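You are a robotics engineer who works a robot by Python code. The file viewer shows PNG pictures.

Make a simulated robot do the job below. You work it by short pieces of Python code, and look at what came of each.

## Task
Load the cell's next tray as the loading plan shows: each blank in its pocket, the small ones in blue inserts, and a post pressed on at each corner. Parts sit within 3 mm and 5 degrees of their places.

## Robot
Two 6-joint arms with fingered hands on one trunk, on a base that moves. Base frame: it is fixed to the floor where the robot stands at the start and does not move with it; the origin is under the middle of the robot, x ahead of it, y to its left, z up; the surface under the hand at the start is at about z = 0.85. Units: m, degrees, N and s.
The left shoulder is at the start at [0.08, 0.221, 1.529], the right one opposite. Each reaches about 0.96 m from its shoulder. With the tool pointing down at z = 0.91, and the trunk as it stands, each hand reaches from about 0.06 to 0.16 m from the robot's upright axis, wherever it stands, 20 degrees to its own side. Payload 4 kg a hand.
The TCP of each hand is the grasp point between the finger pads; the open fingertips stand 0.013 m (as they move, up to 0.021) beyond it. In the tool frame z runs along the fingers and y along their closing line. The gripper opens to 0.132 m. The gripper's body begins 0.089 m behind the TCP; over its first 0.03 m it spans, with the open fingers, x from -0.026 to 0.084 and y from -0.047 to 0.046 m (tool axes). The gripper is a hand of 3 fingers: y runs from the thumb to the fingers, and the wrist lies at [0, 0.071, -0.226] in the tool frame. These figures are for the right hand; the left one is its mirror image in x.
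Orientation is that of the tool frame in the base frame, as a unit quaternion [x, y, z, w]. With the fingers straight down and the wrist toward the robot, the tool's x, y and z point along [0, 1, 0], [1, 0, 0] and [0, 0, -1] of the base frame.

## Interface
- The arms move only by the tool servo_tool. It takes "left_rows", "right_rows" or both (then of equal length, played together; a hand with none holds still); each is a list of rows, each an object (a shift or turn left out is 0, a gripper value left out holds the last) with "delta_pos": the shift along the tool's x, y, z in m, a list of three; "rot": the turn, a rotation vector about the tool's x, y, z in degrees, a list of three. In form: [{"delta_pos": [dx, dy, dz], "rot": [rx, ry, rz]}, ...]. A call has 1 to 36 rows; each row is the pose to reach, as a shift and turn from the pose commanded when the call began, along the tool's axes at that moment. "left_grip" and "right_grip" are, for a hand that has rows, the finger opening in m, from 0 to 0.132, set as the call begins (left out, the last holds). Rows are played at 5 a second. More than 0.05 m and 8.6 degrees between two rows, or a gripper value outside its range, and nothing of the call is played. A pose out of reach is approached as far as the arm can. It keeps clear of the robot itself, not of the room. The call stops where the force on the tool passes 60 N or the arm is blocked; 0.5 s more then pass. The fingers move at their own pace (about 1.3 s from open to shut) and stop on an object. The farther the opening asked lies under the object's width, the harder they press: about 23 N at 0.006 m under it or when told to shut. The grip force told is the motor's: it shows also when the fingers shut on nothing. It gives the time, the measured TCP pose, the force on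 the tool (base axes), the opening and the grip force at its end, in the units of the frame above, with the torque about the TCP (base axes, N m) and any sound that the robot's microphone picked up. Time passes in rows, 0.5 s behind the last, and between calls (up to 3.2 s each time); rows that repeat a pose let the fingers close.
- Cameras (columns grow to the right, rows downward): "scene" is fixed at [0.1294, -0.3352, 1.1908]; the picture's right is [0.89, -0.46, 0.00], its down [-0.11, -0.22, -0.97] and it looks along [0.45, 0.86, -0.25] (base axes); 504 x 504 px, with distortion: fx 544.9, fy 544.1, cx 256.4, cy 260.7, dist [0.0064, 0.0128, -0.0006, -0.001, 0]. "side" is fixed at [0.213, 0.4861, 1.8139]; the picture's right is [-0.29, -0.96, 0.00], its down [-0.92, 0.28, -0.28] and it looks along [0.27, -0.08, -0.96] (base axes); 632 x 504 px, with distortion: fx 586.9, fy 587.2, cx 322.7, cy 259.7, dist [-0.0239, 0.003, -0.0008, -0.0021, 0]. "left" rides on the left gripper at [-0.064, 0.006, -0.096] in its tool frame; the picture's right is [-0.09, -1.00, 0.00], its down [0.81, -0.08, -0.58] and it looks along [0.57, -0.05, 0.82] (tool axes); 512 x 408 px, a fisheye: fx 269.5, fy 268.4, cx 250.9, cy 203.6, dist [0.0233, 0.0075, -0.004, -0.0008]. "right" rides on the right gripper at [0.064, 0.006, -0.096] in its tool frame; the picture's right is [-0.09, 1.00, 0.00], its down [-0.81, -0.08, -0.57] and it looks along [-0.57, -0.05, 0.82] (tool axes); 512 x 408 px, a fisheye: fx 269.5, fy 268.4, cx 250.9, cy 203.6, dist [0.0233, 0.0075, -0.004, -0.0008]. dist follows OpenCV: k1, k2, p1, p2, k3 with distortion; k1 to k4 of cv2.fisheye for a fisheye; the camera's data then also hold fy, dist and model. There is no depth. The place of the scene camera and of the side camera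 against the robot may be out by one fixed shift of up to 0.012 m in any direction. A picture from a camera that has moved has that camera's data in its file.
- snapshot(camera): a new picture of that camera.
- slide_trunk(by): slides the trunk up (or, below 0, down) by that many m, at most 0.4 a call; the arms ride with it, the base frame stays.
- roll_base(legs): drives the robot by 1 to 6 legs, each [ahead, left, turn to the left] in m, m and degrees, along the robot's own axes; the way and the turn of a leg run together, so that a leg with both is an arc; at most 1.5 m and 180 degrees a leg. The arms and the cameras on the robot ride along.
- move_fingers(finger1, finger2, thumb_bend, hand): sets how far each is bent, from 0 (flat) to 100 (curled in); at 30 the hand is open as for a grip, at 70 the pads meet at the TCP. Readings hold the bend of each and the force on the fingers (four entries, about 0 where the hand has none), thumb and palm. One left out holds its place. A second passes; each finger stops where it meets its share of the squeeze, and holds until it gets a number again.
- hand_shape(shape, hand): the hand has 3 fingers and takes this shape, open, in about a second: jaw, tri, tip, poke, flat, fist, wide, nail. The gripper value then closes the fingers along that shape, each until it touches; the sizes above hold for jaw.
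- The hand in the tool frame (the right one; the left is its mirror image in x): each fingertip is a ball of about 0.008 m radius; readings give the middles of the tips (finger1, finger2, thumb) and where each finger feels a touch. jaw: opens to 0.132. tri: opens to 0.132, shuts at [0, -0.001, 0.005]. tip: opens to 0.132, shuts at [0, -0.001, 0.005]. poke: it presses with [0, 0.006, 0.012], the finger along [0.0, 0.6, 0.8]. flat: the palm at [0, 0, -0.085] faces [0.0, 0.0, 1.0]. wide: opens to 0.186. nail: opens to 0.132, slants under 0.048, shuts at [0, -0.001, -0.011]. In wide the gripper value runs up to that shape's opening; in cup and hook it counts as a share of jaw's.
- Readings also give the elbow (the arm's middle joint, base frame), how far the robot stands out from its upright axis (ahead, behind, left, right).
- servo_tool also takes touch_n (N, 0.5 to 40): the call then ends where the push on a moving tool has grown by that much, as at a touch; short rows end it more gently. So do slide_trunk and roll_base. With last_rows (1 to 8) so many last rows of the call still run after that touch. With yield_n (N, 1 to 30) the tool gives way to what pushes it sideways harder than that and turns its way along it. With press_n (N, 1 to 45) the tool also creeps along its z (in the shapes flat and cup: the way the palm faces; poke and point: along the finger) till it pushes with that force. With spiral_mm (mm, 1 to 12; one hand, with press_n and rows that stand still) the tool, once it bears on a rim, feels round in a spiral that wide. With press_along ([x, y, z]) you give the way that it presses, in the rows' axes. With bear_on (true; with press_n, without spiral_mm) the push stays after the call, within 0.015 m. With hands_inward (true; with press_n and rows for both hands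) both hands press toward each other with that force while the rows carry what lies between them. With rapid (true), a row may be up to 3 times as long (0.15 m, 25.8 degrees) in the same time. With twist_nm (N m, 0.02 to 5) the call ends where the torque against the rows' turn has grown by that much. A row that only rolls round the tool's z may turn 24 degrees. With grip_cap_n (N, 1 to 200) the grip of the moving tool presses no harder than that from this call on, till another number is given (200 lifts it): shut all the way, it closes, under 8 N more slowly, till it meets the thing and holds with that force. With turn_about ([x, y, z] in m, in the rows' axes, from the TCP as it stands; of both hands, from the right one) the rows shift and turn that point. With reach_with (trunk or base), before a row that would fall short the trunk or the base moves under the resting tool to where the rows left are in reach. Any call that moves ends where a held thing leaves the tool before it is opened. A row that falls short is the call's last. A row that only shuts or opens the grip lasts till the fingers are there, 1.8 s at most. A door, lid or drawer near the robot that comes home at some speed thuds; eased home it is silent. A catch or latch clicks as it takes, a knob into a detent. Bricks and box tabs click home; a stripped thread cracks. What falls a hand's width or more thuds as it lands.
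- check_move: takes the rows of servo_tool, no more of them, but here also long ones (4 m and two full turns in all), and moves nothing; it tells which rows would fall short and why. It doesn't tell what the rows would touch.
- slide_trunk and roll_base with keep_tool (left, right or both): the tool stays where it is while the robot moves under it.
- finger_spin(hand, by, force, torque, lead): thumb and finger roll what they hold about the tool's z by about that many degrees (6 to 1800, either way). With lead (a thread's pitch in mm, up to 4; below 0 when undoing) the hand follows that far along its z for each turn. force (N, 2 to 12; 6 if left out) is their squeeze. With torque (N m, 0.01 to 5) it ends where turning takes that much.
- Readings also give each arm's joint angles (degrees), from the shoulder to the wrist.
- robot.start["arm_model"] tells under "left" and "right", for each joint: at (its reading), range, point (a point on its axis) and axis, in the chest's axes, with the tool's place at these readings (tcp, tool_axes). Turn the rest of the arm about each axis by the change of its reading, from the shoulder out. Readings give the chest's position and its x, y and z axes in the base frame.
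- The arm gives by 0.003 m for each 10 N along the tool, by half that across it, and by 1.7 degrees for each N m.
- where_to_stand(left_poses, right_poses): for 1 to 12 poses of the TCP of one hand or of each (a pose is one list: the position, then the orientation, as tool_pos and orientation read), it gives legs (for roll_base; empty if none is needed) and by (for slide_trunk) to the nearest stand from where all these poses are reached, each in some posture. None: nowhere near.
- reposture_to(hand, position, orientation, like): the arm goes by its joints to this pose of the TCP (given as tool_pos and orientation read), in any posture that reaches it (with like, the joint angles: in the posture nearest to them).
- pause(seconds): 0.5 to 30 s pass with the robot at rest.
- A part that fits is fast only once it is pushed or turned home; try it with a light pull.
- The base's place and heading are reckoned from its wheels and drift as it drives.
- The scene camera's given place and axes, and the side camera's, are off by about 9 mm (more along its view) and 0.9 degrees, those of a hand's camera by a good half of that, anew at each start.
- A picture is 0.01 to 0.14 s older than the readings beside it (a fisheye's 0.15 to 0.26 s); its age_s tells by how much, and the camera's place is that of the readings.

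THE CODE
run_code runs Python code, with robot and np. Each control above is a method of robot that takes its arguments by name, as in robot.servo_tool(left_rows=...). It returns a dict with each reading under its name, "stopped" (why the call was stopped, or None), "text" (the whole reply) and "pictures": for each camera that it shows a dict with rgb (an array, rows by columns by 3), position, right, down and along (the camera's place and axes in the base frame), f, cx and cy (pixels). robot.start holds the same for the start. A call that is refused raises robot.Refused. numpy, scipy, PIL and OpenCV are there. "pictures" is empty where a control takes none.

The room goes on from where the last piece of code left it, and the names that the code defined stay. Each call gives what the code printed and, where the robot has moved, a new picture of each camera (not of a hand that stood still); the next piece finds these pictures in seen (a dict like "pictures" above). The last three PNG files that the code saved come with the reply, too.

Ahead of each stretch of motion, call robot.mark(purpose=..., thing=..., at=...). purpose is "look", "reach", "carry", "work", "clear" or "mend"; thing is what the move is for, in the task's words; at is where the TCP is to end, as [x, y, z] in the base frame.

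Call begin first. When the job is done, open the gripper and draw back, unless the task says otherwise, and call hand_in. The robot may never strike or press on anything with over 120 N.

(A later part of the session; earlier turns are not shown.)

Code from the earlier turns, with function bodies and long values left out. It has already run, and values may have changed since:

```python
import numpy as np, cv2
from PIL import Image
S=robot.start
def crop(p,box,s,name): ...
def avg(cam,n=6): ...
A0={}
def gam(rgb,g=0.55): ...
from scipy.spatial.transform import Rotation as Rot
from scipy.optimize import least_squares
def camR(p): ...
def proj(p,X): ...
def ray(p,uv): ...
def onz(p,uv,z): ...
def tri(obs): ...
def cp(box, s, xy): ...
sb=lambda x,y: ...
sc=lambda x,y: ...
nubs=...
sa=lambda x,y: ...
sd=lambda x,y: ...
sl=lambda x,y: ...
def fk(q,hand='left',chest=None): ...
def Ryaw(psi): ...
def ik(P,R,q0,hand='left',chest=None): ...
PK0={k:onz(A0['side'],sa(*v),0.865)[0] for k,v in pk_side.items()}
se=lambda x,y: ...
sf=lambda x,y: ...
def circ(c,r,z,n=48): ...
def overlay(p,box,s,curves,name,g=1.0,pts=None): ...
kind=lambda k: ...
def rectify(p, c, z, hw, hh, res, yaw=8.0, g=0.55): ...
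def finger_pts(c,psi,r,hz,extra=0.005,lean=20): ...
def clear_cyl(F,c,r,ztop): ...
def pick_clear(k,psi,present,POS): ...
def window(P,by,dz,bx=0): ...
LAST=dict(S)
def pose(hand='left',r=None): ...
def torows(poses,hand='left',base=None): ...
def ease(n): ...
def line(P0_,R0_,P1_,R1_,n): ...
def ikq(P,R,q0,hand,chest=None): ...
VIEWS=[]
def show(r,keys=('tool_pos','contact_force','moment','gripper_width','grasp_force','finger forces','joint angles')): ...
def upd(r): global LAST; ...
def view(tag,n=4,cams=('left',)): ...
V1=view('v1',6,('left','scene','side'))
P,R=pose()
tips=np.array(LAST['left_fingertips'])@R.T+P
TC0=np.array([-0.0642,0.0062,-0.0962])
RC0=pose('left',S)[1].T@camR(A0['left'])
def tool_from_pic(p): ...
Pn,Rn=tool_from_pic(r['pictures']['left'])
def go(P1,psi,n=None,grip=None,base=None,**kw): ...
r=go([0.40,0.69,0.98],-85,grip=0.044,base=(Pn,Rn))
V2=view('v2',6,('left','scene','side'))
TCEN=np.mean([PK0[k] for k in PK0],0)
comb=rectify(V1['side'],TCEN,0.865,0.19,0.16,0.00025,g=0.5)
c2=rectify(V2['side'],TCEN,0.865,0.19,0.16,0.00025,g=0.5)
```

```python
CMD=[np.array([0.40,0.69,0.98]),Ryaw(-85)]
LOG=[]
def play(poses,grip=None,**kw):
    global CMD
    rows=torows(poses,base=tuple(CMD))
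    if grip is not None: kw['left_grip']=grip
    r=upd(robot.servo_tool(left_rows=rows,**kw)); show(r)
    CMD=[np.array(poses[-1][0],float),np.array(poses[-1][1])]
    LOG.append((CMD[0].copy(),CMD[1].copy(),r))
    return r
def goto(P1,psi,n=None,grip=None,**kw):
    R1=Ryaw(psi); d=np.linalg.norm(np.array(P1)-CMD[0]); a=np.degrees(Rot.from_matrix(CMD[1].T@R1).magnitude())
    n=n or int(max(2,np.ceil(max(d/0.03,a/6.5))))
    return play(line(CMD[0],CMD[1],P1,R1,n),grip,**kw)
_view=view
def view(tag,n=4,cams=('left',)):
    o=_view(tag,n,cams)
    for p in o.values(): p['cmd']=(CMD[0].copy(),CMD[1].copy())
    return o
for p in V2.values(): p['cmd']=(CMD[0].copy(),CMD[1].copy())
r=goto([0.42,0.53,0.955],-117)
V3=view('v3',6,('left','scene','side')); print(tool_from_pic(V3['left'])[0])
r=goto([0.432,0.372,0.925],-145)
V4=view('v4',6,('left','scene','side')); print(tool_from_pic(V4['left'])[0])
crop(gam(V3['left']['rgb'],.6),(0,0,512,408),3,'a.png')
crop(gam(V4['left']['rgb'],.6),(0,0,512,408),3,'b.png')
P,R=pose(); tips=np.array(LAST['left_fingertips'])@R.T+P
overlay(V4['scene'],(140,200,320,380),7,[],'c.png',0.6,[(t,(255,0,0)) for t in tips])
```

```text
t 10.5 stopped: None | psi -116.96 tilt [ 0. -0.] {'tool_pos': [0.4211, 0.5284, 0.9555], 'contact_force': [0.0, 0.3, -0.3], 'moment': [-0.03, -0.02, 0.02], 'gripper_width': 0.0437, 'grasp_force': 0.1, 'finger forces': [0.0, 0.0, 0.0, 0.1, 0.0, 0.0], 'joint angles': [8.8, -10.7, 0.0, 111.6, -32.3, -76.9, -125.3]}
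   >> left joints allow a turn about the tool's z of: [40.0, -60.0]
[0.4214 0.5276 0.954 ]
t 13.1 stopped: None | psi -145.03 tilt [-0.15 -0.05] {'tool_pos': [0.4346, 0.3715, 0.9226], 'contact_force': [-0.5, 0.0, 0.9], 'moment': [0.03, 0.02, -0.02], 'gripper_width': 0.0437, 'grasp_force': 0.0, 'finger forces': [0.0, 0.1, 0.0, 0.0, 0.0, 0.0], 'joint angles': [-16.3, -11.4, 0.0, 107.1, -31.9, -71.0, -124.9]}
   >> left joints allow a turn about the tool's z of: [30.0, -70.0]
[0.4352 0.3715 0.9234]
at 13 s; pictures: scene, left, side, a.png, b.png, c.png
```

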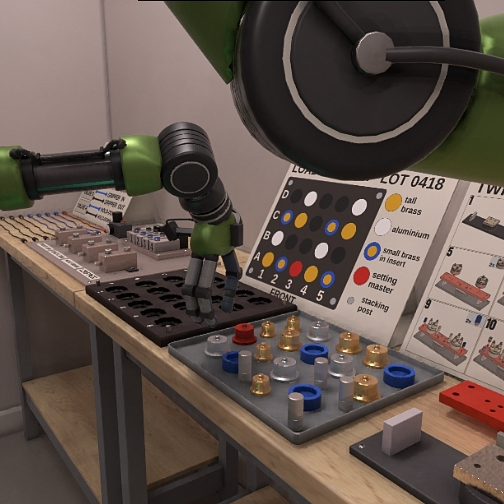

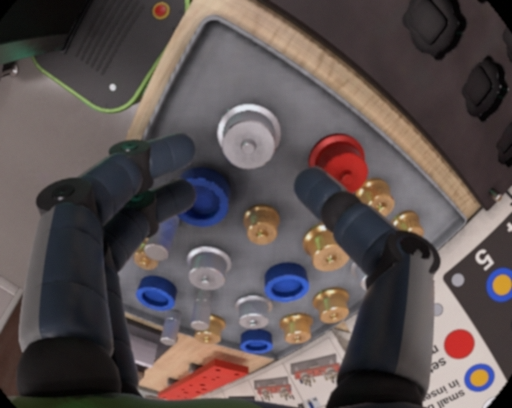

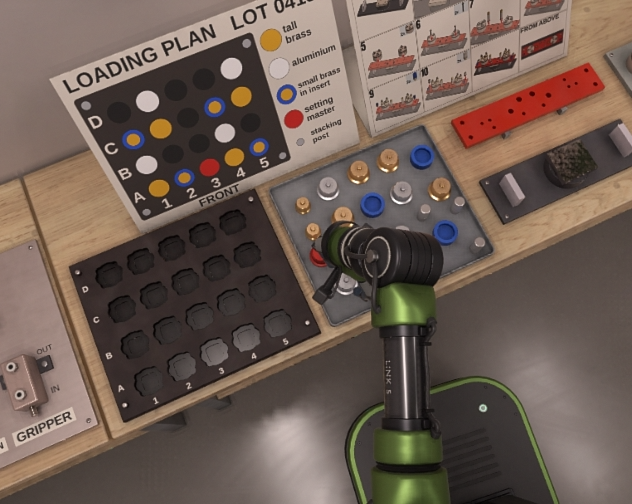

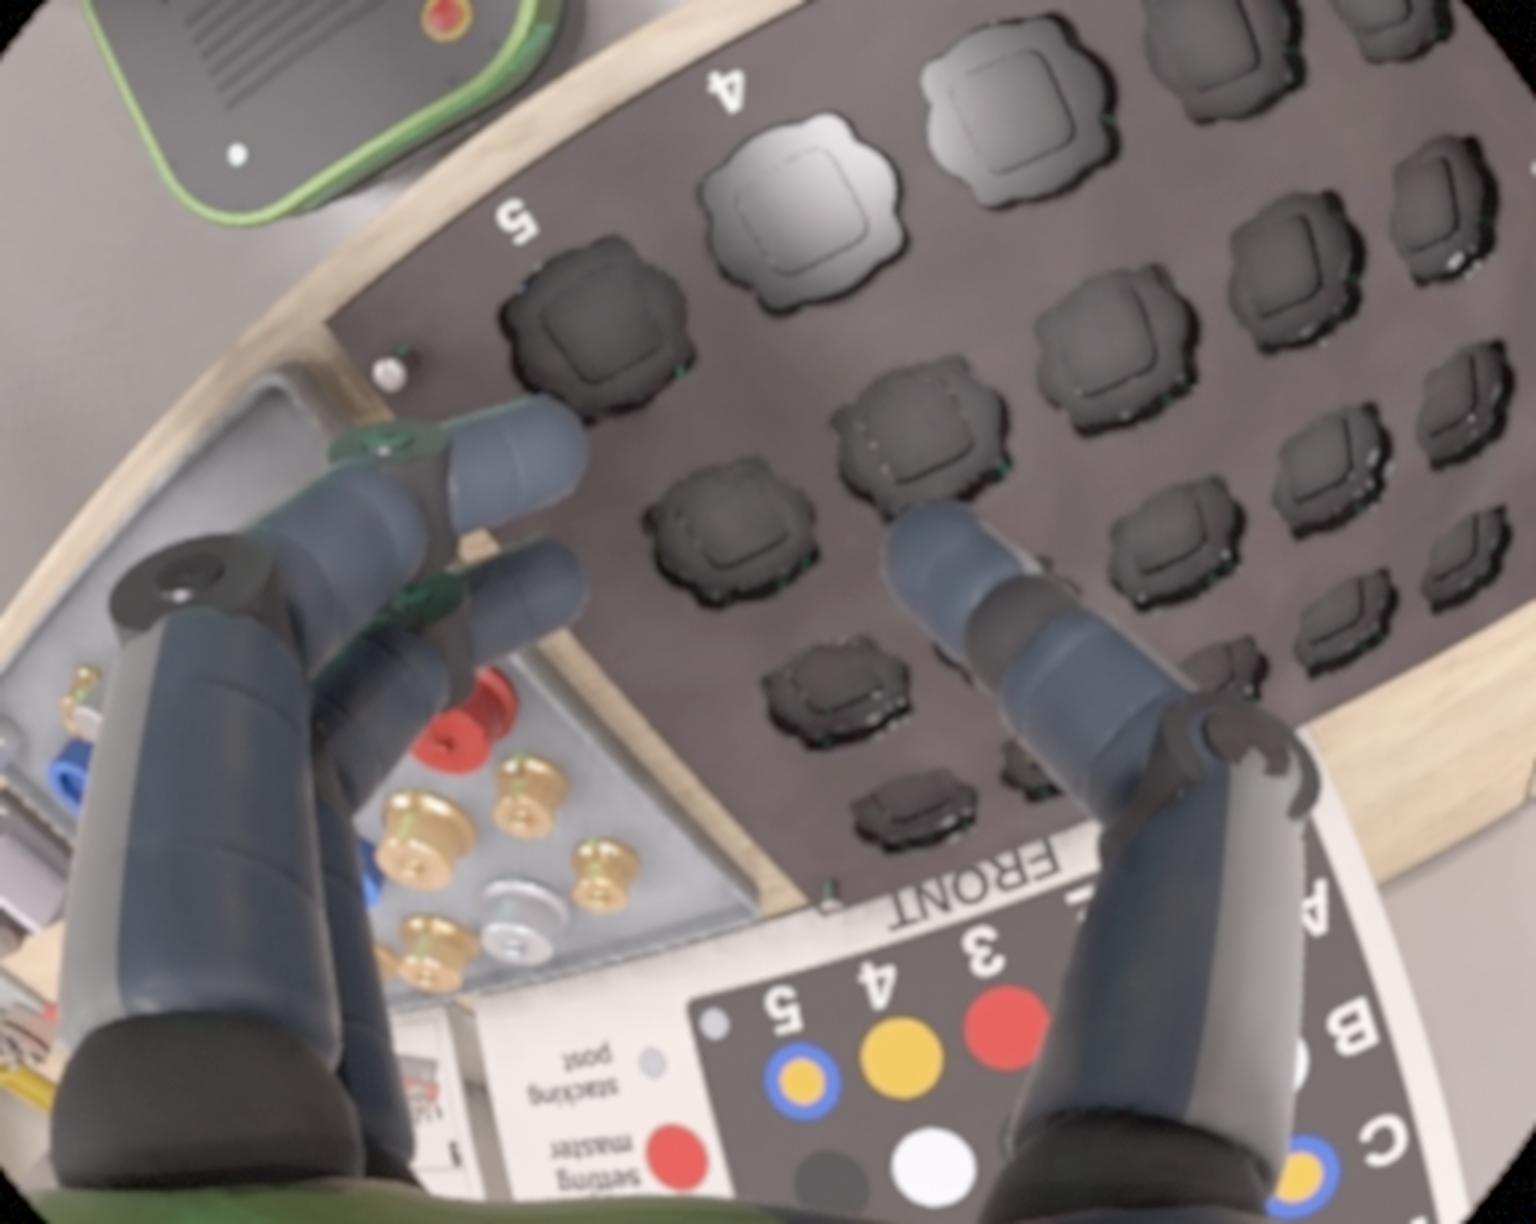

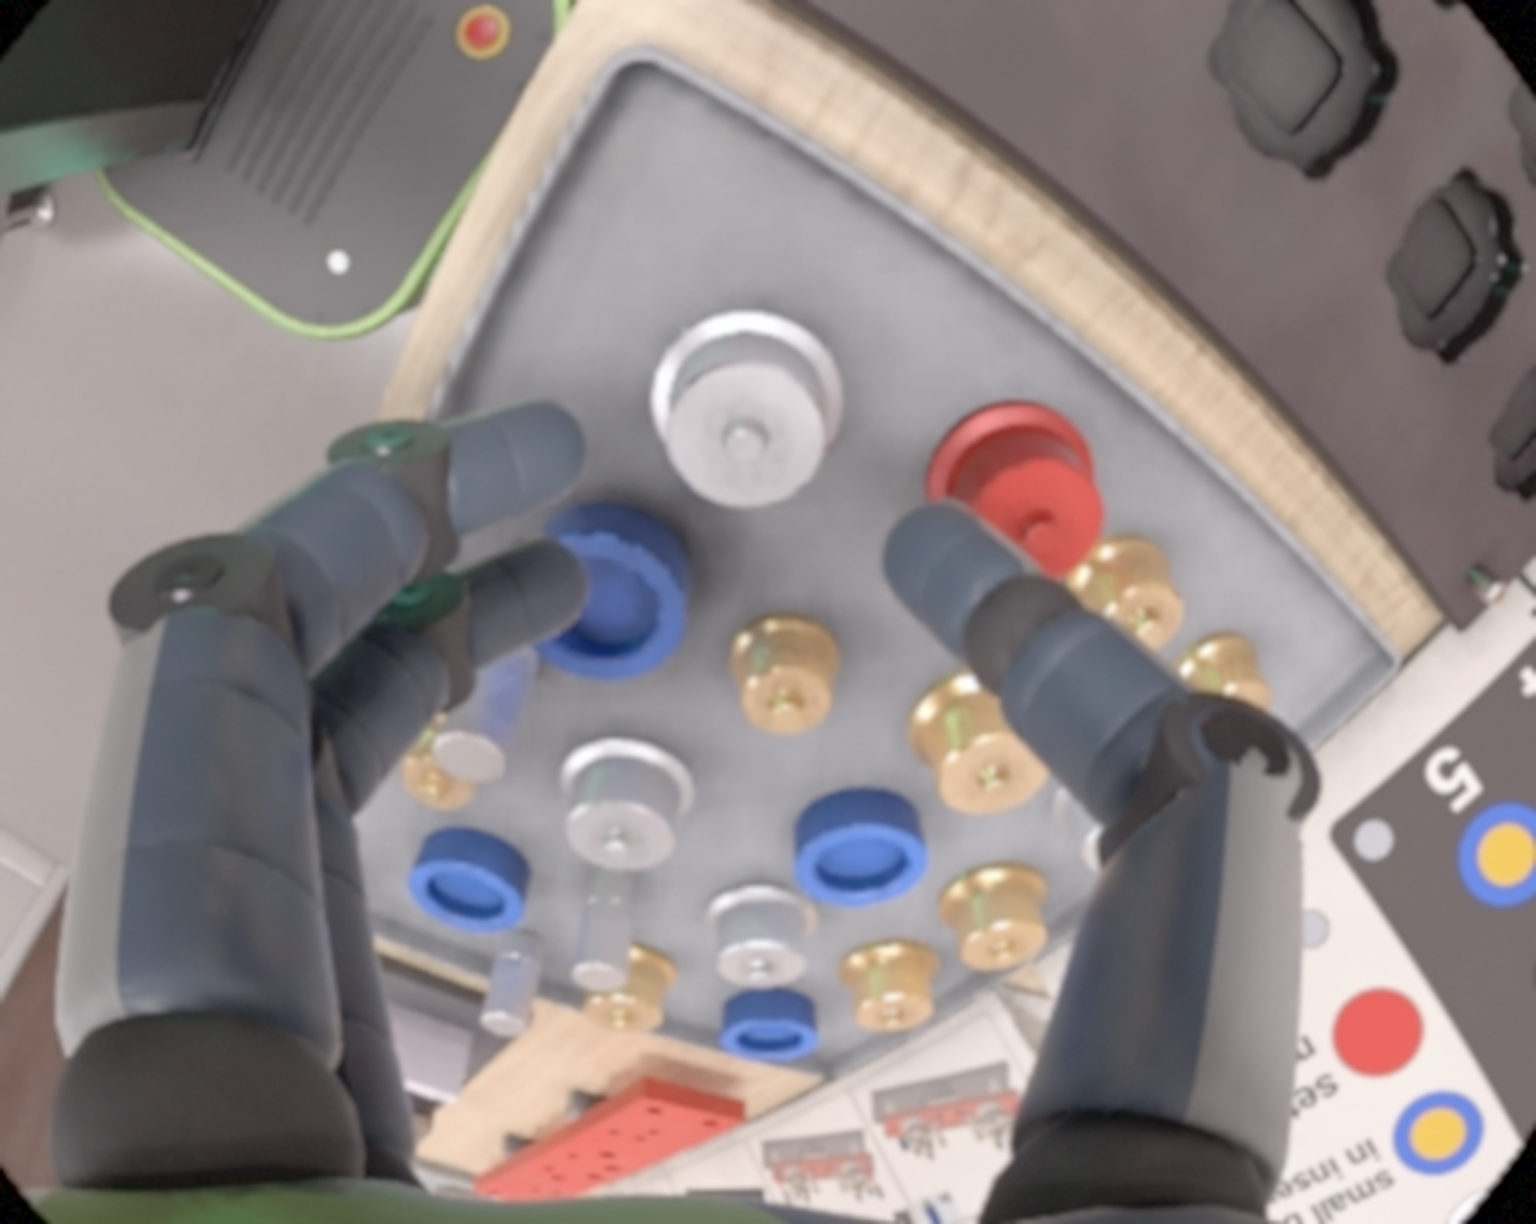

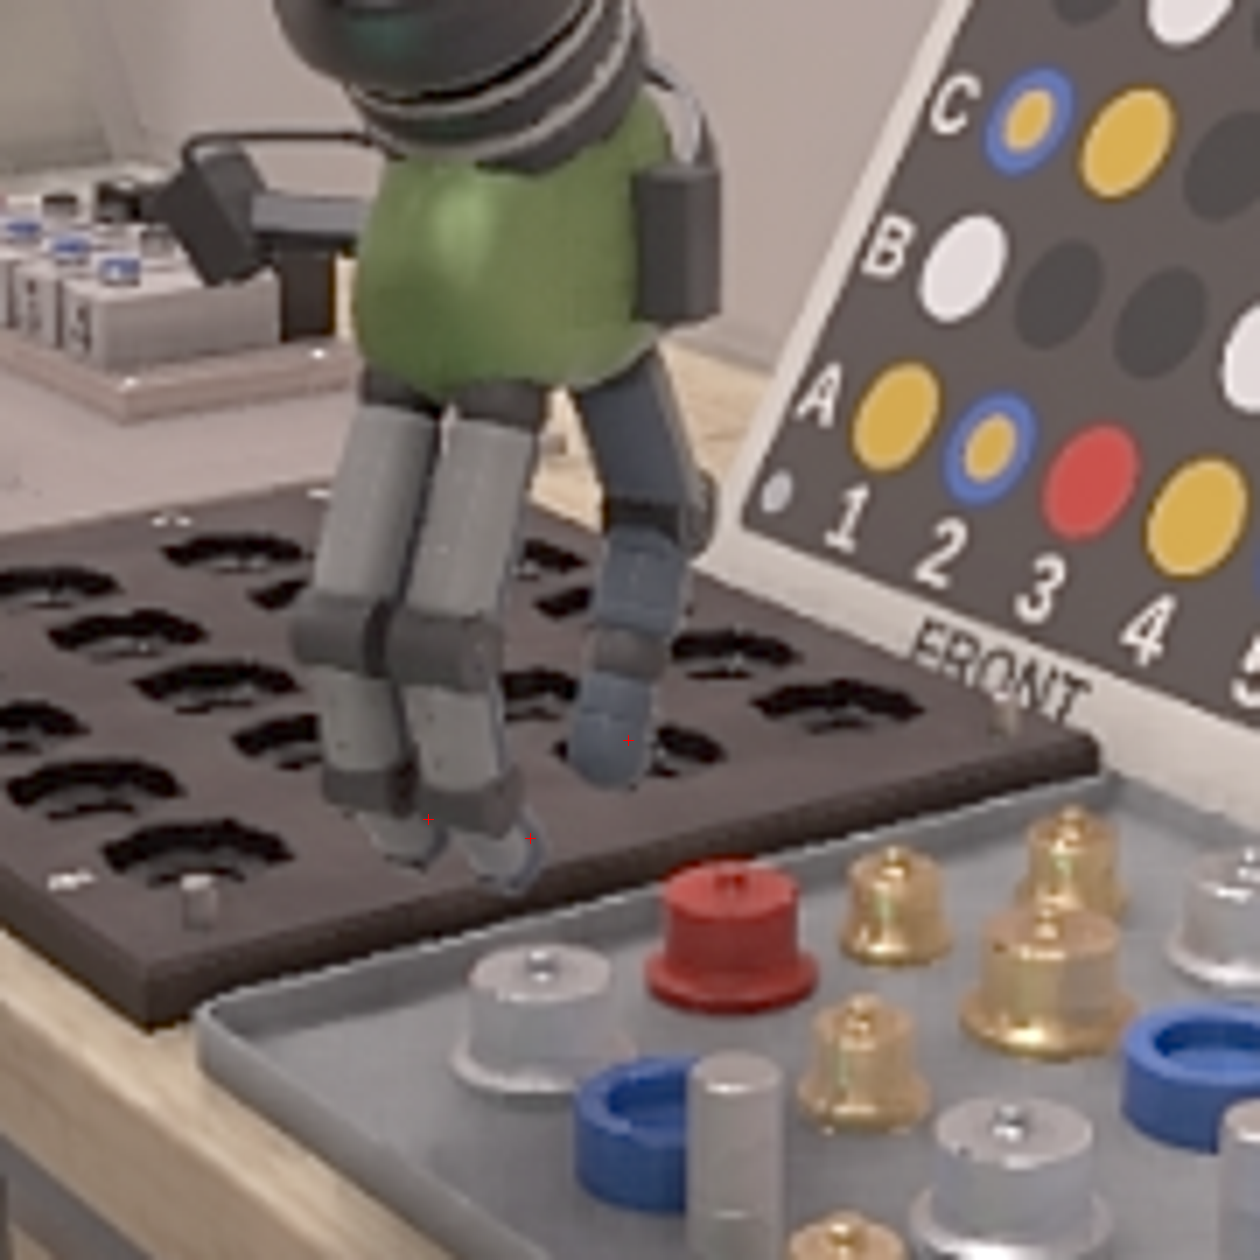

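```python
from scipy.ndimage import gaussian_filter, map_coordinates, shift as ndshift
from scipy.optimize import minimize
TR={'c':np.array([TCEN[0],TCEN[1]-0.011,0.865]),'yaw':8.0,'pu':0.056,'pv':0.064}
def tray_axes(T=None):
    T=T or TR; a=np.radians(T['yaw']); return np.array([np.sin(a),-np.cos(a),0]),np.array([np.cos(a),np.sin(a),0])
def tray_pt(u,v,h=0,T=None):
    T=T or TR; eu,ev=tray_axes(T); return T['c']+u*eu+v*ev+np.array([0,0,h])
def pk(k,T=None):
    T=T or TR; return tray_pt((int(k[1])-3)*T['pu'],('ABCD'.index(k[0])-1.5)*T['pv'],0,T)
PKS=[a+str(b) for a in 'ABCD' for b in range(1,6)]
SH={'R':.0212,'sq':.0185,'rc':.004,'hx':.0205,'d':.008,'isq':.012,'d2':.0015}
def sd_rsq(u,v,h,rc):
    a=np.abs(u)-h+rc; b=np.abs(v)-h+rc
    return np.hypot(np.maximum(a,0),np.maximum(b,0))+np.minimum(np.maximum(a,b),0)-rc
def sd_pocket(u,v,SH):
    au=np.abs(u); av=np.abs(v)
    hx=np.maximum(np.maximum(av,au*.866+av*.5)-SH['hx'],au-(SH['hx']/.866-.0008))
    return np.minimum(np.minimum(np.hypot(u,v)-SH['R'],sd_rsq(u,v,SH['sq'],SH['rc'])),hx)
def finger_mask(p,margin=6):
    # hand camera only: the fingers, drawn generously
    m=np.zeros(p['rgb'].shape[:2],np.uint8)
    if p['model']!='fisheye': return m>0
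    yy,xx=np.mgrid[:408,:512]; m[np.hypot(xx-255.5,yy-203.5)>285]=1
    tips=p.get('tips'); tp=tips if tips is not None else np.array(S['left_fingertips'])
    q=dict(p); q['position']=TCAM.copy(); q['right'],q['down'],q['along']=RCAM.T
    for i,t in enumerate(tp):
        s=1 if i<2 else -1
        kn=np.array([t[0],s*(0.050+0.13*abs(t[1])),-0.038]); ba=np.array([t[0],s*.03,-.085])
        for a,b,r0,r1 in ((t,kn,.009,.012),(kn,ba,.012,.013)):
            for f in np.linspace(0,1,14):
                X=a+(b-a)*f; rr_=r0+(r1-r0)*f; uv=proj(q,X)[0]; d=np.linalg.norm(X-TCAM)
                cv2.circle(m,(int(uv[0]),int(uv[1])),int(285*np.arcsin(min(rr_/d,.9))+margin),1,-1)
    return m>0
TCAM=TC0+np.array([0.005,0,0.002]); RCAM=RC0.copy()
def pocket_fit(p,k,SH=SH,mask=None,srch=3,sig=None,ret=False,T=None):
    c=pk(k,T); eu,ev=tray_axes(T); uv0=proj(p,c)[0]
    ring=proj(p,circ(c,.0285,c[2],24)); H,W=p['rgb'].shape[:2]
    x0,y0=np.floor(ring.min(0)).astype(int)-srch-2; x1,y1=np.ceil(ring.max(0)).astype(int)+srch+2
    if x1<5 or y1<5 or x0>W-5 or y0>H-5 or (x1-x0)>160 or (y1-y0)>160: return None
    ss=3; xs=np.arange(x0*ss-1,x1*ss+2)/ss; ys=np.arange(y0*ss-1,y1*ss+2)/ss; XX,YY=np.meshgrid(xs,ys)
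    d=ray(p,np.c_[XX.ravel(),YY.ravel()])
    def at(z):
        X=p['position']+d*((z-p['position'][2])/np.minimum(d[:,2],-1e-3))[:,None]-c; return (X@eu).reshape(XX.shape),(X@ev).reshape(XX.shape)
    u,v=at(c[2]); u1,v1=at(c[2]-SH['d']); u2,v2=at(c[2]-SH['d']-SH['d2'])
    px=np.hypot(np.gradient(u,axis=1),np.gradient(v,axis=1)).mean()
    st=lambda s:np.clip(.5-s/px,0,1)
    s0=sd_pocket(u,v,SH); i0=st(s0); s1=sd_pocket(u1,v1,SH); i1=st(s1); j1=st(sd_rsq(u1,v1,SH['isq'],.003)); j2=st(sd_rsq(u2,v2,SH['isq'],.003))
    ao=np.exp(np.minimum(s1,0)/.003)
    L=[1-i0,i0*(1-i1),i0*i1,i0*i1*ao,i0*j1*(1-j2)]
    sig=sig or (1.0 if p['model']=='fisheye' else 0.55)
    L=[gaussian_filter(l,sig*ss) for l in L]; W0=(s0<0.0045).astype(float)
    yy,xx=np.mgrid[max(y0,0):min(y1,H),max(x0,0):min(x1,W)]; xx=xx.ravel(); yy=yy.ravel()
    w=map_coordinates(W0,[(yy-ys[0])*ss,(xx-xs[0])*ss],order=0)>0; full=W0.sum()/ss/ss
    if mask is not None: w&=~mask[yy,xx]
    xx=xx[w]; yy=yy[w]; frac=len(xx)/full
    if frac<0.55 or len(xx)<60: return None
    I=np.sqrt(p['rgb'][yy,xx].astype(float)); gx=(xx-uv0[0])/20; gy=(yy-uv0[1])/20
    def cost(s,full=False):
        l=[map_coordinates(a,[(yy-s[1]-ys[0])*ss,(xx-s[0]-xs[0])*ss],order=1,mode='nearest') for a in L]
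        A=np.c_[l[0],l[0]*gx,l[0]*gy,l[1],l[1]*gx,l[1]*gy,l[2],l[2]*gx,l[2]*gy,l[2]*gx*gx,l[2]*gy*gy,l[2]*gx*gy,l[3],l[4]]
        co=np.linalg.solve(A.T@A+1e-6*np.eye(A.shape[1]),A.T@I); e=A@co-I
        return np.mean(np.log1p((e/.3)**2))
    g=[(cost((a,b)),a,b) for a in np.arange(-srch,srch+.1,1.5) for b in np.arange(-srch,srch+.1,1.5)] if srch>1 else [(0,0,0)]
    s=np.array(min(g)[1:],float); o=minimize(cost,s,method='Nelder-Mead',options={'xatol':.02,'fatol':1e-5,'initial_simplex':[s,s+[.6,0],s+[0,.6]]})
    return uv0+o.x,o.fun,frac,o.x
import time; t0=time.time()
for V in (V2,V3):
    p=V['left']; m=finger_mask(p)
    print(p['tag'],{k:(np.round(f[3],1).tolist(),round(f[1],2)) for k in PKS for f in [pocket_fit(p,k,mask=m,srch=6)] if f is not None})
print(time.time()-t0)
im=gam(V3['left']['rgb'],.6).copy(); im[finger_mask(V3['left'])]//=2; crop(im,(0,0,512,408),2,'a.png')
```

```text
v2 {'A1': ([-0.3, -2.9], np.float64(0.85)), 'A2': ([-1.2, -3.2], np.float64(0.71)), 'A3': ([-1.5, -3.6], np.float64(0.51)), 'A4': ([-1.1, -3.8], np.float64(0.6)), 'A5': ([-0.9, -3.5], np.float64(0.57)), 'B1': ([-0.9, -2.2], np.float64(0.55)), 'B2': ([-0.7, -2.6], np.float64(0.49)), 'B5': ([-1.3, -3.0], np.float64(0.42)), 'C1': ([-0.9, -1.1], np.float64(0.75)), 'C2': ([-1.3, -1.7], np.float64(0.58)), 'D1': ([-1.2, -0.6], np.float64(0.64)), 'D2': ([-1.9, -1.1], np.float64(0.51)), 'D3': ([-1.5, -1.3], np.float64(0.61))}
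v3 {'A2': ([-0.4, -5.5], np.float64(0.57)), 'A3': ([-0.2, -6.4], np.float64(0.64)), 'A4': ([-0.2, -6.6], np.float64(0.69)), 'A5': ([-0.5, -6.8], np.float64(0.57)), 'B1': ([-0.0, -4.7], np.float64(0.83)), 'B2': ([0.2, -5.2], np.float64(0.69)), 'B3': ([0.4, -5.6], np.float64(0.55)), 'B4': ([0.2, -5.7], np.float64(0.62)), 'B5': ([-0.8, -5.1], np.float64(0.54)), 'C1': ([0.6, -3.7], np.float64(0.8)), 'C2': ([0.5, -4.1], np.float64(0.7)), 'C3': ([0.8, -4.3], np.float64(0.7)), 'C5': ([-0.4, -3.9], np.float64(0.84)), 'D1': ([0.6, -3.1], np.float64(0.68)), 'D2': ([0.7, -3.2], np.float64(0.67)), 'D5': ([-0.5, -2.9], np.float64(0.79))}
11.96839165687561
at 13 s; pictures: a.png
```

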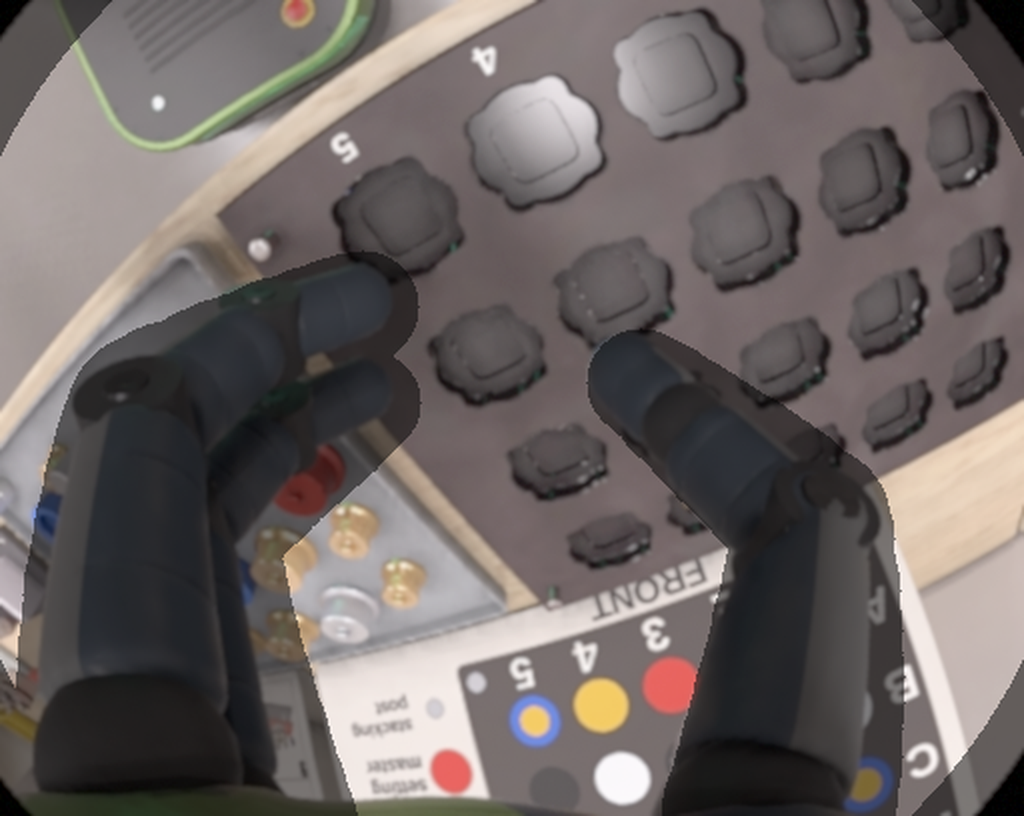

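```python
def edge_search(img,uv,nrm,w=3.0,step=0.25,sig=0.6):
    # strongest colour step along each normal; returns offsets and strengths
    t=np.arange(-w-1,w+1+1e-9,step); P=uv[:,None,:]+t[None,:,None]*nrm[:,None,:]
    f=np.sqrt(img.astype(float))
    prof=np.stack([map_coordinates(f[...,c],[P[...,1],P[...,0]],order=3,mode='nearest') for c in range(3)],-1)
    g=np.linalg.norm(gaussian_filter(prof,(0,sig/step,0),order=(0,1,0)),axis=-1)/step
    g[:,np.abs(t)>w]=0; i=np.clip(g.argmax(1),1,len(t)-2); r=np.arange(len(uv))
    a,b,c=g[r,i-1],g[r,i],g[r,i+1]; off=t[i]+step*np.clip(.5*(a-c)/np.where(a-2*b+c==0,-1,a-2*b+c),-1,1)
    return off,b
def ball_sil(p,uv,ang,phis):
    d=ray(p,uv)[0]; e1=ray(p,np.array(uv)+[1,0])[0]-d; e1-=d*(e1@d); e1/=np.linalg.norm(e1); e2=np.cross(d,e1)
    D=np.cos(ang)*d+np.sin(ang)*(np.cos(phis)[:,None]*e1+np.sin(phis)[:,None]*e2)
    return proj(p,p['position']+D)
def ball_fit(p,uv,dist,a0,a1,rad=.008,w=3):
    phis=np.radians(np.linspace(a0,a1,40)); uv=np.array(uv,float); ang=np.arcsin(rad/dist)
    for it in range(3):
        C=ball_sil(p,uv,ang,phis); N=ball_sil(p,uv,ang*1.02,phis)-C; N/=np.linalg.norm(N,axis=1)[:,None]
        off,st=edge_search(p['rgb'],C,N,w if it==0 else 1.5)
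        s=least_squares(lambda x:(N@x-off)*np.minimum(st/np.median(st),1),[0,0],loss='soft_l1',f_scale=.3); uv=uv+s.x
    s2=least_squares(lambda x:(N@x[:2]+x[2]-off),[0,0,0],loss='soft_l1',f_scale=.3)
    return uv,np.std(s.fun),s2.x[2]
c3=lambda x,y:cp((0,0),3,(x,y))
TIPOBS=[]
for V,cl in ((A0,[(257,437),(283,565),(1192,585)]),(V1,[(478,447),(491,578),(985,556)]),(V2,[(531,452),(540,585),(935,556)]),(V3,[(534,450),(541,585),(935,556)]),(V4,[(531,452),(540,585),(935,556)])):
    p=V['left']; tp=p.get('tips',np.array(S['left_fingertips']))
    if V is A0: cl=[(258,441),(284,569),(1192,583)]
    arcs=[(-110,60),(-100,50),(130,290)] if V is not A0 else [(-140,20),(-70,20),(170,340)]
    for i in range(3):
        uv,sd,dr=ball_fit(p,c3(*cl[i]),np.linalg.norm(tp[i]-TCAM),*arcs[i]); TIPOBS.append((tp[i],uv)); print(p.get('tag','A0'),i,tp[i],uv,round(sd,2),round(dr,2))
im=np.array(Image.fromarray(gam(A0['left']['rgb'],.6)).resize((1536,1224),Image.BICUBIC))
for t,uv in TIPOBS[:3]:
    C=ball_sil(A0['left'],uv,np.arcsin(.008/np.linalg.norm(t-TCAM)),np.linspace(0,6.29,40)); cv2.polylines(im,[np.round((C+.5)*3).astype(np.int32)],False,(0,255,0),1)
Image.fromarray(im).save('a.png')
p=V3['left']; im=np.array(Image.fromarray(gam(p['rgb'],.6)).resize((1536*2,1224*2),Image.BICUBIC))
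for t,uv in TIPOBS[9:12]:
    C=ball_sil(p,uv,np.arcsin(.008/np.linalg.norm(t-TCAM)),np.linspace(0,6.29,40)); cv2.polylines(im,[np.round((C+.5)*6).astype(np.int32)],False,(0,255,0),1)
Image.fromarray(im[700:1400,800:2200]).save('b.png')
```

```text
A0 0 [-0.0117  0.0734  0.0049] [ 85.5263 148.3997] 0.51 -1.3
A0 1 [0.0119 0.0741 0.0049] [ 94.8912 189.1533] 0.22 -2.27
A0 2 [-0.0005 -0.0746  0.0035] [394.9828 193.5882] 0.39 1.22
v1 0 [-0.0113  0.038   0.0062] [157.4406 149.0037] 0.35 -1.46
v1 1 [0.0123 0.0381 0.0058] [161.3207 193.7665] 0.37 -1.22
v1 2 [ 0.0003 -0.0396  0.005 ] [327.8321 186.733 ] 0.43 1.41
v2 0 [-0.0127  0.0302  0.0049] [176.5222 150.6191] 0.59 -1.09
v2 1 [0.0118 0.03   0.0051] [178.5248 196.0198] 0.54 -1.34
v2 2 [-0.0002 -0.0304  0.0041] [311.3195 184.594 ] 0.58 1.04
v3 0 [-0.0127  0.0302  0.0049] [176.1869 150.2232] 0.39 -0.29
v3 1 [0.0118 0.03   0.0051] [178.146  196.2875] 0.54 -1.27
v3 2 [-0.0002 -0.0304  0.0041] [312.6012 183.9074] 0.6 1.36
v4 0 [-0.0127  0.0302  0.0049] [175.4807 151.5614] 0.57 -1.33
v4 1 [0.0118 0.03   0.0051] [177.6273 196.5168] 0.47 -0.62
v4 2 [-0.0002 -0.0304  0.0041] [311.6976 185.9502] 0.2 0.56
at 13 s; pictures: a.png, b.png
```

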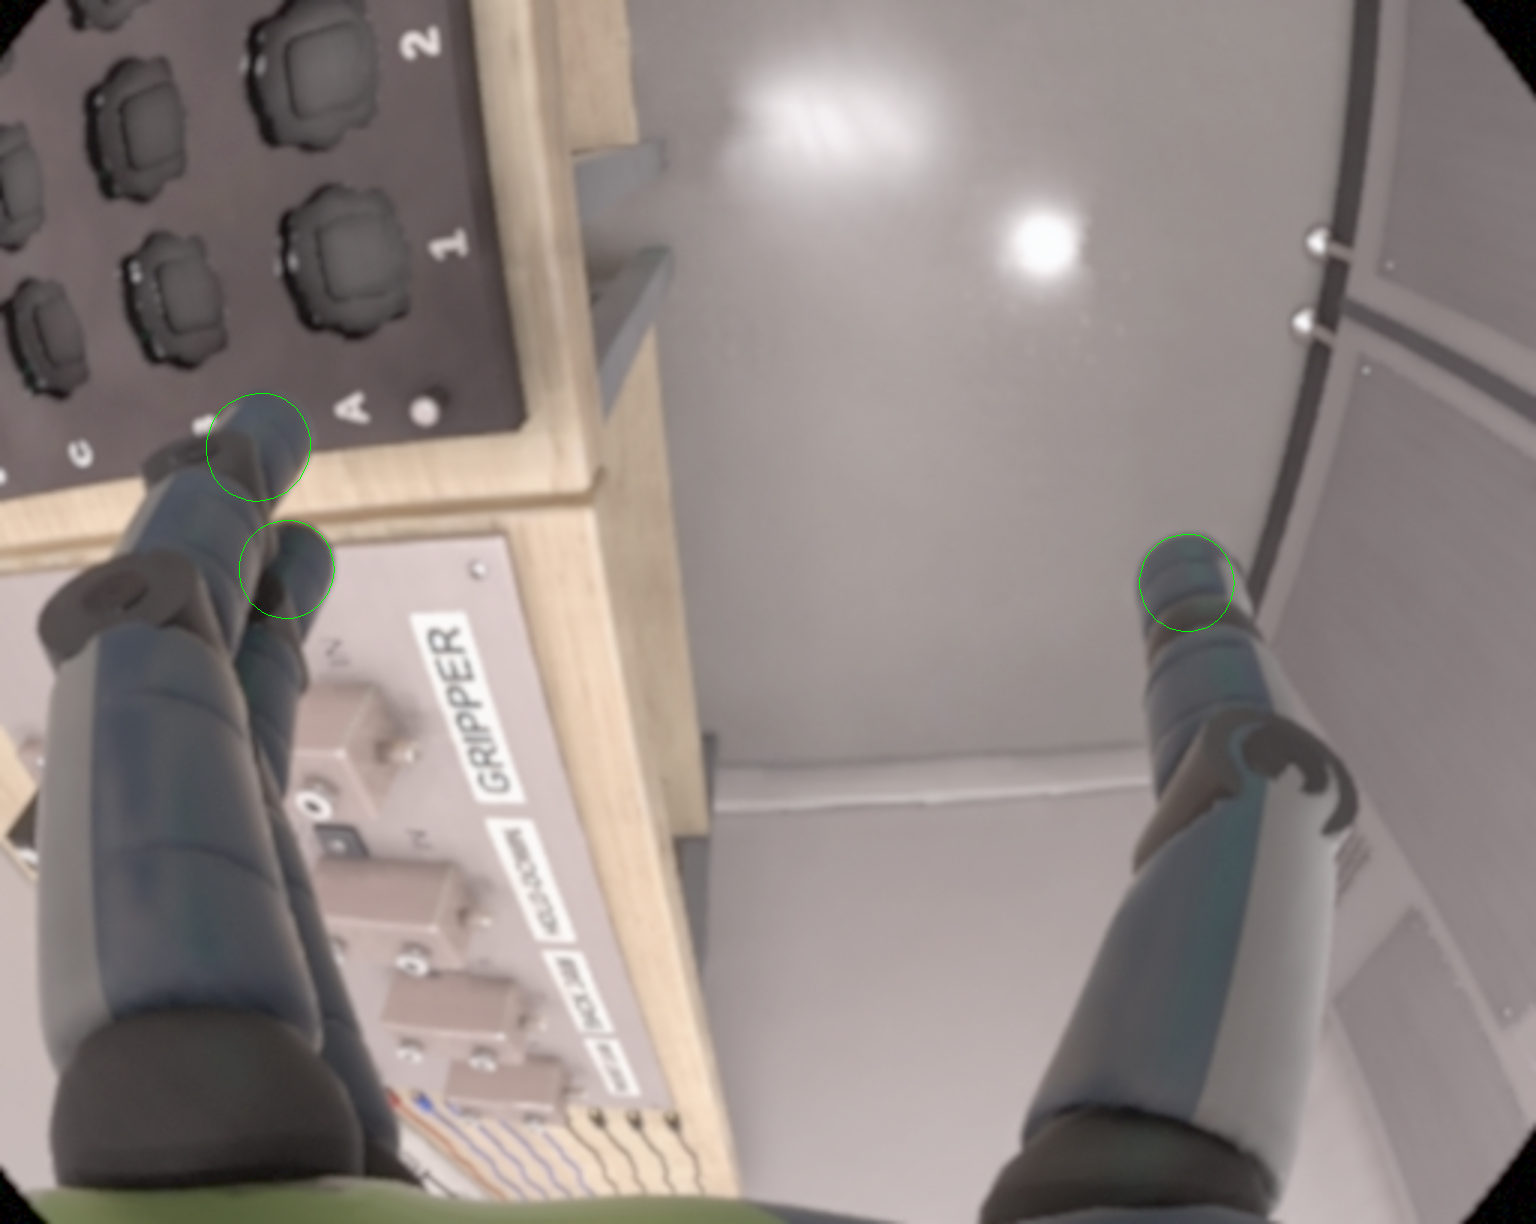

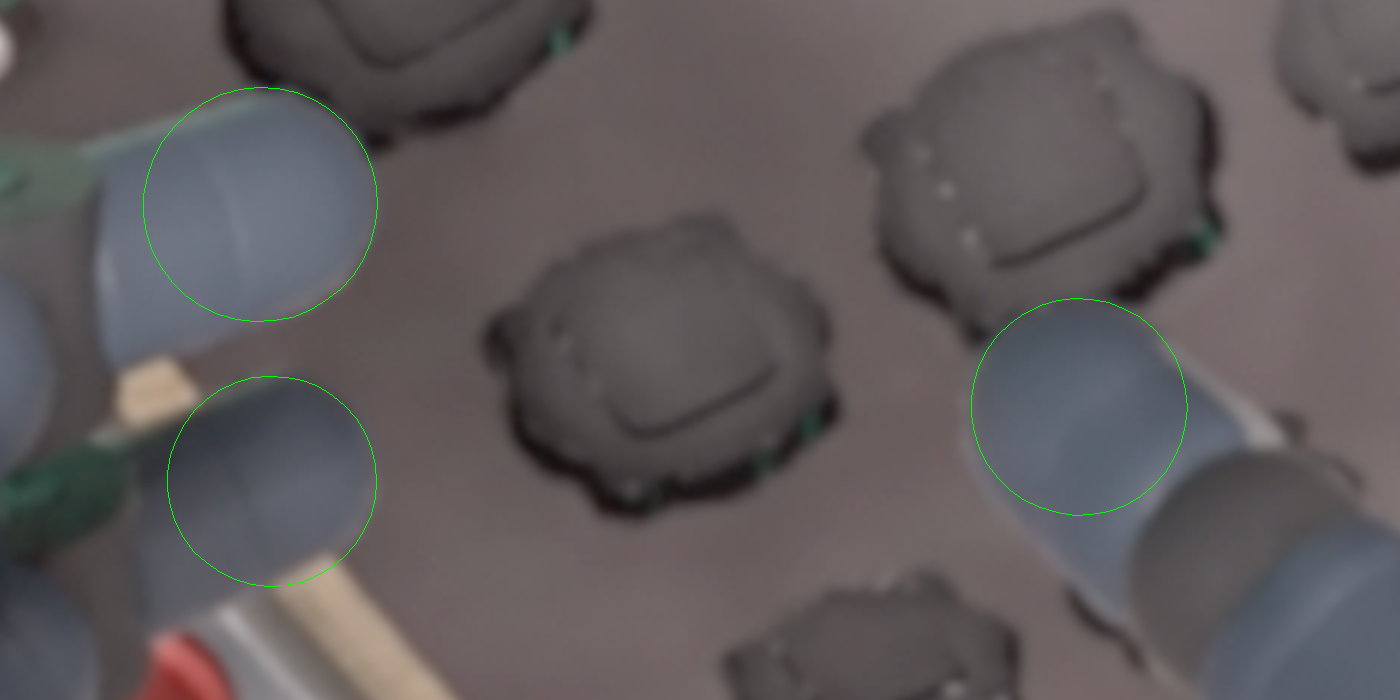

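```python
TIPR=[.0075,.0075,.0085]
TIPOBS2=[]
for j,V in enumerate((A0,V1,V2,V3,V4)):
    p=V['left']; arcs=[(-110,60),(-100,50),(130,290)] if j else [(-140,20),(-70,20),(170,340)]
    for i in range(3):
        t,uv=TIPOBS[3*j+i]; uv,sd,dr=ball_fit(p,uv,np.linalg.norm(t-TCAM),*arcs[i],rad=TIPR[i],w=2); TIPOBS2.append((t,uv,0.8 if j<2 else 1.4))
def blob(p,uv,rad,score=None):
    # centroid of a bright or coloured spot
    uv=np.array(uv,float); img=p['rgb'].astype(float); H,W=img.shape[:2]
    for it in range(4):
        R_=int(rad+3); x0,y0=int(round(uv[0])),int(round(uv[1]))
        yy,xx=np.mgrid[max(y0-R_,0):min(y0+R_+1,H),max(x0-R_,0):min(x0+R_+1,W)]
        d=np.hypot(xx-uv[0],yy-uv[1]); I=img[yy,xx]
        bg=np.median(I[(d>rad)&(d<rad+2)],0); v=np.linalg.norm(I-bg,axis=-1) if score=='col' else (I-bg).sum(-1)
        top=np.percentile(v[d<rad],90); w=np.clip((v/top-.25)/.5,0,1)*(d<rad)
        uv=np.array([(w*xx).sum(),(w*yy).sum()])/w.sum()
    return uv
V1['left']['cmd']=None
for V in (V1,V2,V3,V4):
    p=V['left']; Pc,Rc=tool_from_pic(p); Pr,Rr=p['tool']
    p['prior']=(Pc,Rc) if V is V1 else ((Pc+Pr)/2,Rot.from_matrix([Rc,Rr]).mean().as_matrix())
HV=[V1['left'],V2['left'],V3['left'],V4['left']]
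FX={'side':V4['side'],'scene':V1['scene']}
OBS=[] # (view key, point name, uv, sigma)
def vp(key): return FX[key] if isinstance(key,str) else HV[key]
def add_pockets(key,p,srch,sig,skip=()):
    m=finger_mask(p)
    for k in PKS:
        if k in skip: continue
        f=pocket_fit(p,k,mask=m,srch=srch)
        if f is not None and f[2]>0.7: OBS.append((key,'pk'+k,f[0],sig))
for i,p in enumerate(HV): add_pockets(i,p,7.5,0.4)
sv=dict(FX['side']); sv['position']=sv['position']+[0,-0.011,0]; add_pockets('side',sv,3,0.25)
sv=dict(FX['scene']); sv['position']=sv['position']+[0,-0.011,0]; add_pockets('scene',sv,7.5,0.5)
for k,(a,b) in nubs.items():
    OBS+= [('side',k,sb(*a),.4),('scene',k,sc(*b),.5)]
for k,a in {'al1':(744,441),'red':(1041,535),'s1':(1143,617),'s3':(786,706),'b1':(991,777),'al4':(617,843),'al3':(760,967),'b2':(1004,948),'b3':(893,1016),'b4':(619,1019),'s4':(432,784),'p1':(469,755),'p2':(599,973),'p3':(503,1021),'i1':(610,612),'i2':(861,862),'i3':(770,1038),'i4':(466,890)}.items(): OBS.append((3,k,c3(*a),.7))
for k,a in {'red':(447,745),'s1':(521,815),'s2':(599,893),'b1':(410,856),'al2':(515,944),'b2':(429,972)}.items(): OBS.append((2,k,c3(*a),.7))
for key,k,uv,rad in [('side','pinD1',sa(88,461),4),('side','pinD5',sa(954,94),4),('side','pinA5',sa(1237,713),4),('side','pinA1',(125,404),4),
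    (0,'pinA1',c3(524,205),8),(1,'pinA1',(359,62),8),(2,'pinA5',c3(390,374),8)]:
    OBS.append((key,k,blob(vp(key),uv,rad),.3))
OBS+=[('scene','pinD1',sd(738,56),.6),('scene','pinD5',sd(1253,272),.6),('scene','pinA5',cp((130,295),14,(537,430)),.4),('scene','pinA1',sd(138,158),.6)]
for k,lst in {'cA5':[('side',sf(876,588),12),('scene',se(390,557),10),(2,c3(802,1081),15),(3,c3(1508,855),19)],'cA4':[('side',sf(777,628),12),('scene',se(324,535),10),(2,c3(901,1058),16)],
  'cred':[('side',sf(1015,476),12),('scene',se(526,543),11),(2,c3(677,1158),14),(3,c3(1378,1033),17)],'cBR':[('side',sf(970,622),5.5),('scene',se(412,646),5.5),(2,c3(714,1025),7),(3,c3(1373,840),9)],
  'cB4':[('side',sf(739,531),12),('scene',se(365,442),10),(2,c3(933,1167),16)],'cA1':[('side',sf(476,753),12),('scene',se(152,478),9),(1,(163,327),16)],'cB1':[('side',sf(427,659),13),('scene',se(190,393),9),(1,(160,365),16)]}.items():
    for key,uv,rad in lst:
        if k=='cA5' and key==3: continue
        OBS.append((key,k,blob(vp(key),uv,rad,'col'),.5))
for i,lst in {0:{'L1':c3(428,83),'LA':c3(481,285)},1:{'L1':(301,38),'L2':(224,34),'L3':(151,38),'L4':(88,46),'L5':(38,58),'LA':(349,96),'LB':(337,159)},2:{'L4':c3(727,90),'L5':c3(517,222)}}.items():
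    for k,uv in lst.items(): OBS.append((i,k,blob(HV[i],uv,10),.35))
for k,uv in {'L2':sa(645,1028),'L3':sa(807,954),'L4':sa(968,881),'L5':sa(1129,808),'LB':sa(245,879),'LC':sa(182,698),'LD':sa(127,547),'L1':(156,400),'LA':(120,387)}.items(): OBS.append(('side',k,blob(FX['side'],uv,5.5),.3))
SCT=[(3,'scene',0,cp((140,200),7,(412,831))),(3,'scene',1,cp((140,200),7,(513,855))),(3,'scene',2,cp((140,200),7,(607,750))),
     (0,'scene',2,cp((30,130),10,(358,930))),(0,'scene',0,cp((30,130),10,(625,972))),(0,'scene',1,cp((30,130),10,(700,948)))]
def posed(p,P,R):
    q=dict(p); q['position']=np.array(P); q['right'],q['down'],q['along']=R.T; return q
rv=lambda v:Rot.from_rotvec(v).as_matrix()
def solve_ba():
    global TR,TCAM,RCAM,PT,CAL
    names=sorted({o[1] for o in OBS if not o[1].startswith('pk')})
    init={}
    for k in names:
        ob=[(vp(o[0]),o[2]) for o in OBS if o[1]==k]
        init[k]=PT[k] if k in PT else (onz(*ob[0],0.865)[0] if k[0]=='L' else tri(ob)[0])
    nv=len(HV)
    def unpack(x):
        T={'c':x[:3],'yaw':x[3],'pu':x[4],'pv':x[5]}; tc=TC0+x[6:9]; rc=rv(x[9:12])@RC0; cams={}; tools=[]
        for j,c in enumerate(('side','scene')):
            d=x[12+6*j:18+6*j]; cams[c]=posed(FX[c],FX[c]['position']+d[:3],rv(d[3:])@camR(FX[c]))
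        for i,p in enumerate(HV):
            d=x[24+6*i:30+6*i]; P=p['prior'][0]+d[:3]; R=rv(d[3:])@p['prior'][1]; tools.append((P,R)); cams[i]=posed(p,P+R@tc,R@rc)
        pts={k:x[24+6*nv+3*j:27+6*nv+3*j] for j,k in enumerate(names)}
        return T,tc,rc,cams,tools,pts
    keys=list({o[0] for o in OBS}); by={c:[o for o in OBS if o[0]==c] for c in keys}
    def res(x,rep=False):
        T,tc,rc,cams,tools,pts=unpack(x); out=[]; allp=dict(pts); allp.update({'pk'+k:pk(k,T) for k in PKS})
        for c in keys:
            e=proj(cams[c],[allp[o[1]] for o in by[c]])-np.array([o[2] for o in by[c]])
            if rep: print(c,'n',len(e),'rms %.2f'%np.sqrt((e**2).mean()),[(o[1],x_.round(1).tolist()) for o,x_ in zip(by[c],e) if np.linalg.norm(x_)>1.1])
            out.append((e/np.array([o[3] for o in by[c]])[:,None]).ravel())
        e=proj(posed(HV[0],tc,rc),[t[0] for t in TIPOBS2])-np.array([t[1] for t in TIPOBS2]); out.append((e/np.array([t[2] for t in TIPOBS2])[:,None]).ravel())
        if rep: print('tips',e.round(1).tolist())
        for i,c,f,uv in SCT:
            e=proj(cams[c],tools[i][0]+tools[i][1]@HV[i]['tips'][f])[0]-uv; out.append(e/.7)
            if rep: print('sct',e.round(1),end=' ')
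        out+=[x[6:9]/.006,x[9:12]/.01,x[12:15]/.015,x[15:18]/.015,x[18:21]/.015,x[21:24]/.015,[(x[4]-.056)/.0005,(x[5]-.064)/.0005]]
        for i in range(nv): out+=[x[24+6*i:27+6*i]/.0009,x[27+6*i:30+6*i]/.002]
        out.append([(pts[k][2]-T['c'][2])/.0002 for k in names if k[0]=='L'])
        for grp in (['al1','al2','al3','al4'],['b1','b2','b3','b4'],['s1','s2','s3','s4'],['p1','p2','p3','p4'],['i1','i2','i3','i4'],['pinA1','pinA5','pinD1','pinD5']):
            z=np.array([pts[k][2] for k in grp]); out.append((z-z.mean())/.0005)
        return np.concatenate([np.ravel(o) for o in out])
    x0=np.r_[TR['c'],TR['yaw'],TR['pu'],TR['pv'],np.zeros(18+6*nv),np.concatenate([init[k] for k in names])]
    s=least_squares(res,x0,loss='soft_l1',f_scale=1.5,x_scale='jac',max_nfev=40); res(s.x,True)
    T,tc,rc,cams,tools,pts=unpack(s.x); TR=T; TCAM=tc; RCAM=rc; PT=pts; CAL=cams
    sd=np.sqrt(np.diag(np.linalg.inv(s.jac.T@s.jac)))
    print('\nTR',T,'sd',sd[:6]); print('cam',tc,sd[6:9],np.degrees(s.x[9:12]),'side',s.x[12:18],'scene',s.x[18:24])
    for i,p in enumerate(HV):
        p['est']=tools[i]; print(p['tag'],'est-prior',((tools[i][0]-p['prior'][0])*1000).round(1),np.degrees(s.x[27+6*i:30+6*i]).round(2),'est-cmd',None if p.get('cmd') is None else (((tools[i][0]-p['cmd'][0])*1000).round(1),np.degrees(Rot.from_matrix(tools[i][1]@p['cmd'][1].T).as_rotvec()).round(2)))
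PT={}
t0=time.time(); solve_ba(); print(time.time()-t0)
eu,ev=tray_axes()
for k,X in PT.items(): print(k,X,'uv',np.array([(X-TR['c'])@eu,(X-TR['c'])@ev,(X-TR['c'])[2]]) if k[:3]=='pin' or k[0]=='L' else '')
```

```text
Traceback (most recent call last):
  File "code19", line 33, in <module>
    for i,p in enumerate(HV): add_pockets(i,p,7.5,0.4)
                              ~~~~~~~~~~~^^^^^^^^^^^^^
  File "code19", line 31, in add_pockets
    f=pocket_fit(p,k,mask=m,srch=srch)
  File "code17", line 55, in pocket_fit
    if mask is not None: w&=~mask[yy,xx]
                             ~~~~^^^^^^^
IndexError: arrays used as indices must be of integer (or boolean) type
at 13 s; pictures: none, as the robot has not moved
```

```python
import linecache
src19=''.join(linecache.getlines('code19')); print(len(src19))
_pf=pocket_fit
def pocket_fit(p,k,*a,**kw):
    uv=proj(p,pk(k,kw.get('T')))[0]; H,W=p['rgb'].shape[:2]
    if not(2<uv[0]<W-2 and 2<uv[1]<H-2): return None
    return _pf(p,k,*a,**kw)
exec(src19)
```

```text
7859
Traceback (most recent call last):
  File "code20", line 9, in <module>
    exec(src19)
    ~~~~^^^^^^^
  File "code20", line 8, in pocket_fit
    return _pf(p,k,*a,**kw)
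  File "code17", line 55, in pocket_fit
    if mask is not None: w&=~mask[yy,xx]
                             ~~~~^^^^^^^
IndexError: arrays used as indices must be of integer (or boolean) type
at 13 s; pictures: none, as the robot has not moved
```

```python
exec(src19.replace("7.5,0.4","9,0.4").replace("sv,7.5,0.5","sv,6,0.5"))
```

```text
Traceback (most recent call last):
  File "code21", line 2, in <module>
    exec(src19.replace("7.5,0.4","9,0.4").replace("sv,7.5,0.5","sv,6,0.5"))
    ~~~~^^^^^^^^^^^^^^^^^^^^^^^^^^^^^^^^^^^^^^^^^^^^^^^^^^^^^^^^^^^^^^^^^^^
TypeError: 'numpy.float64' object is not callable
at 13 s; pictures: none, as the robot has not moved
```

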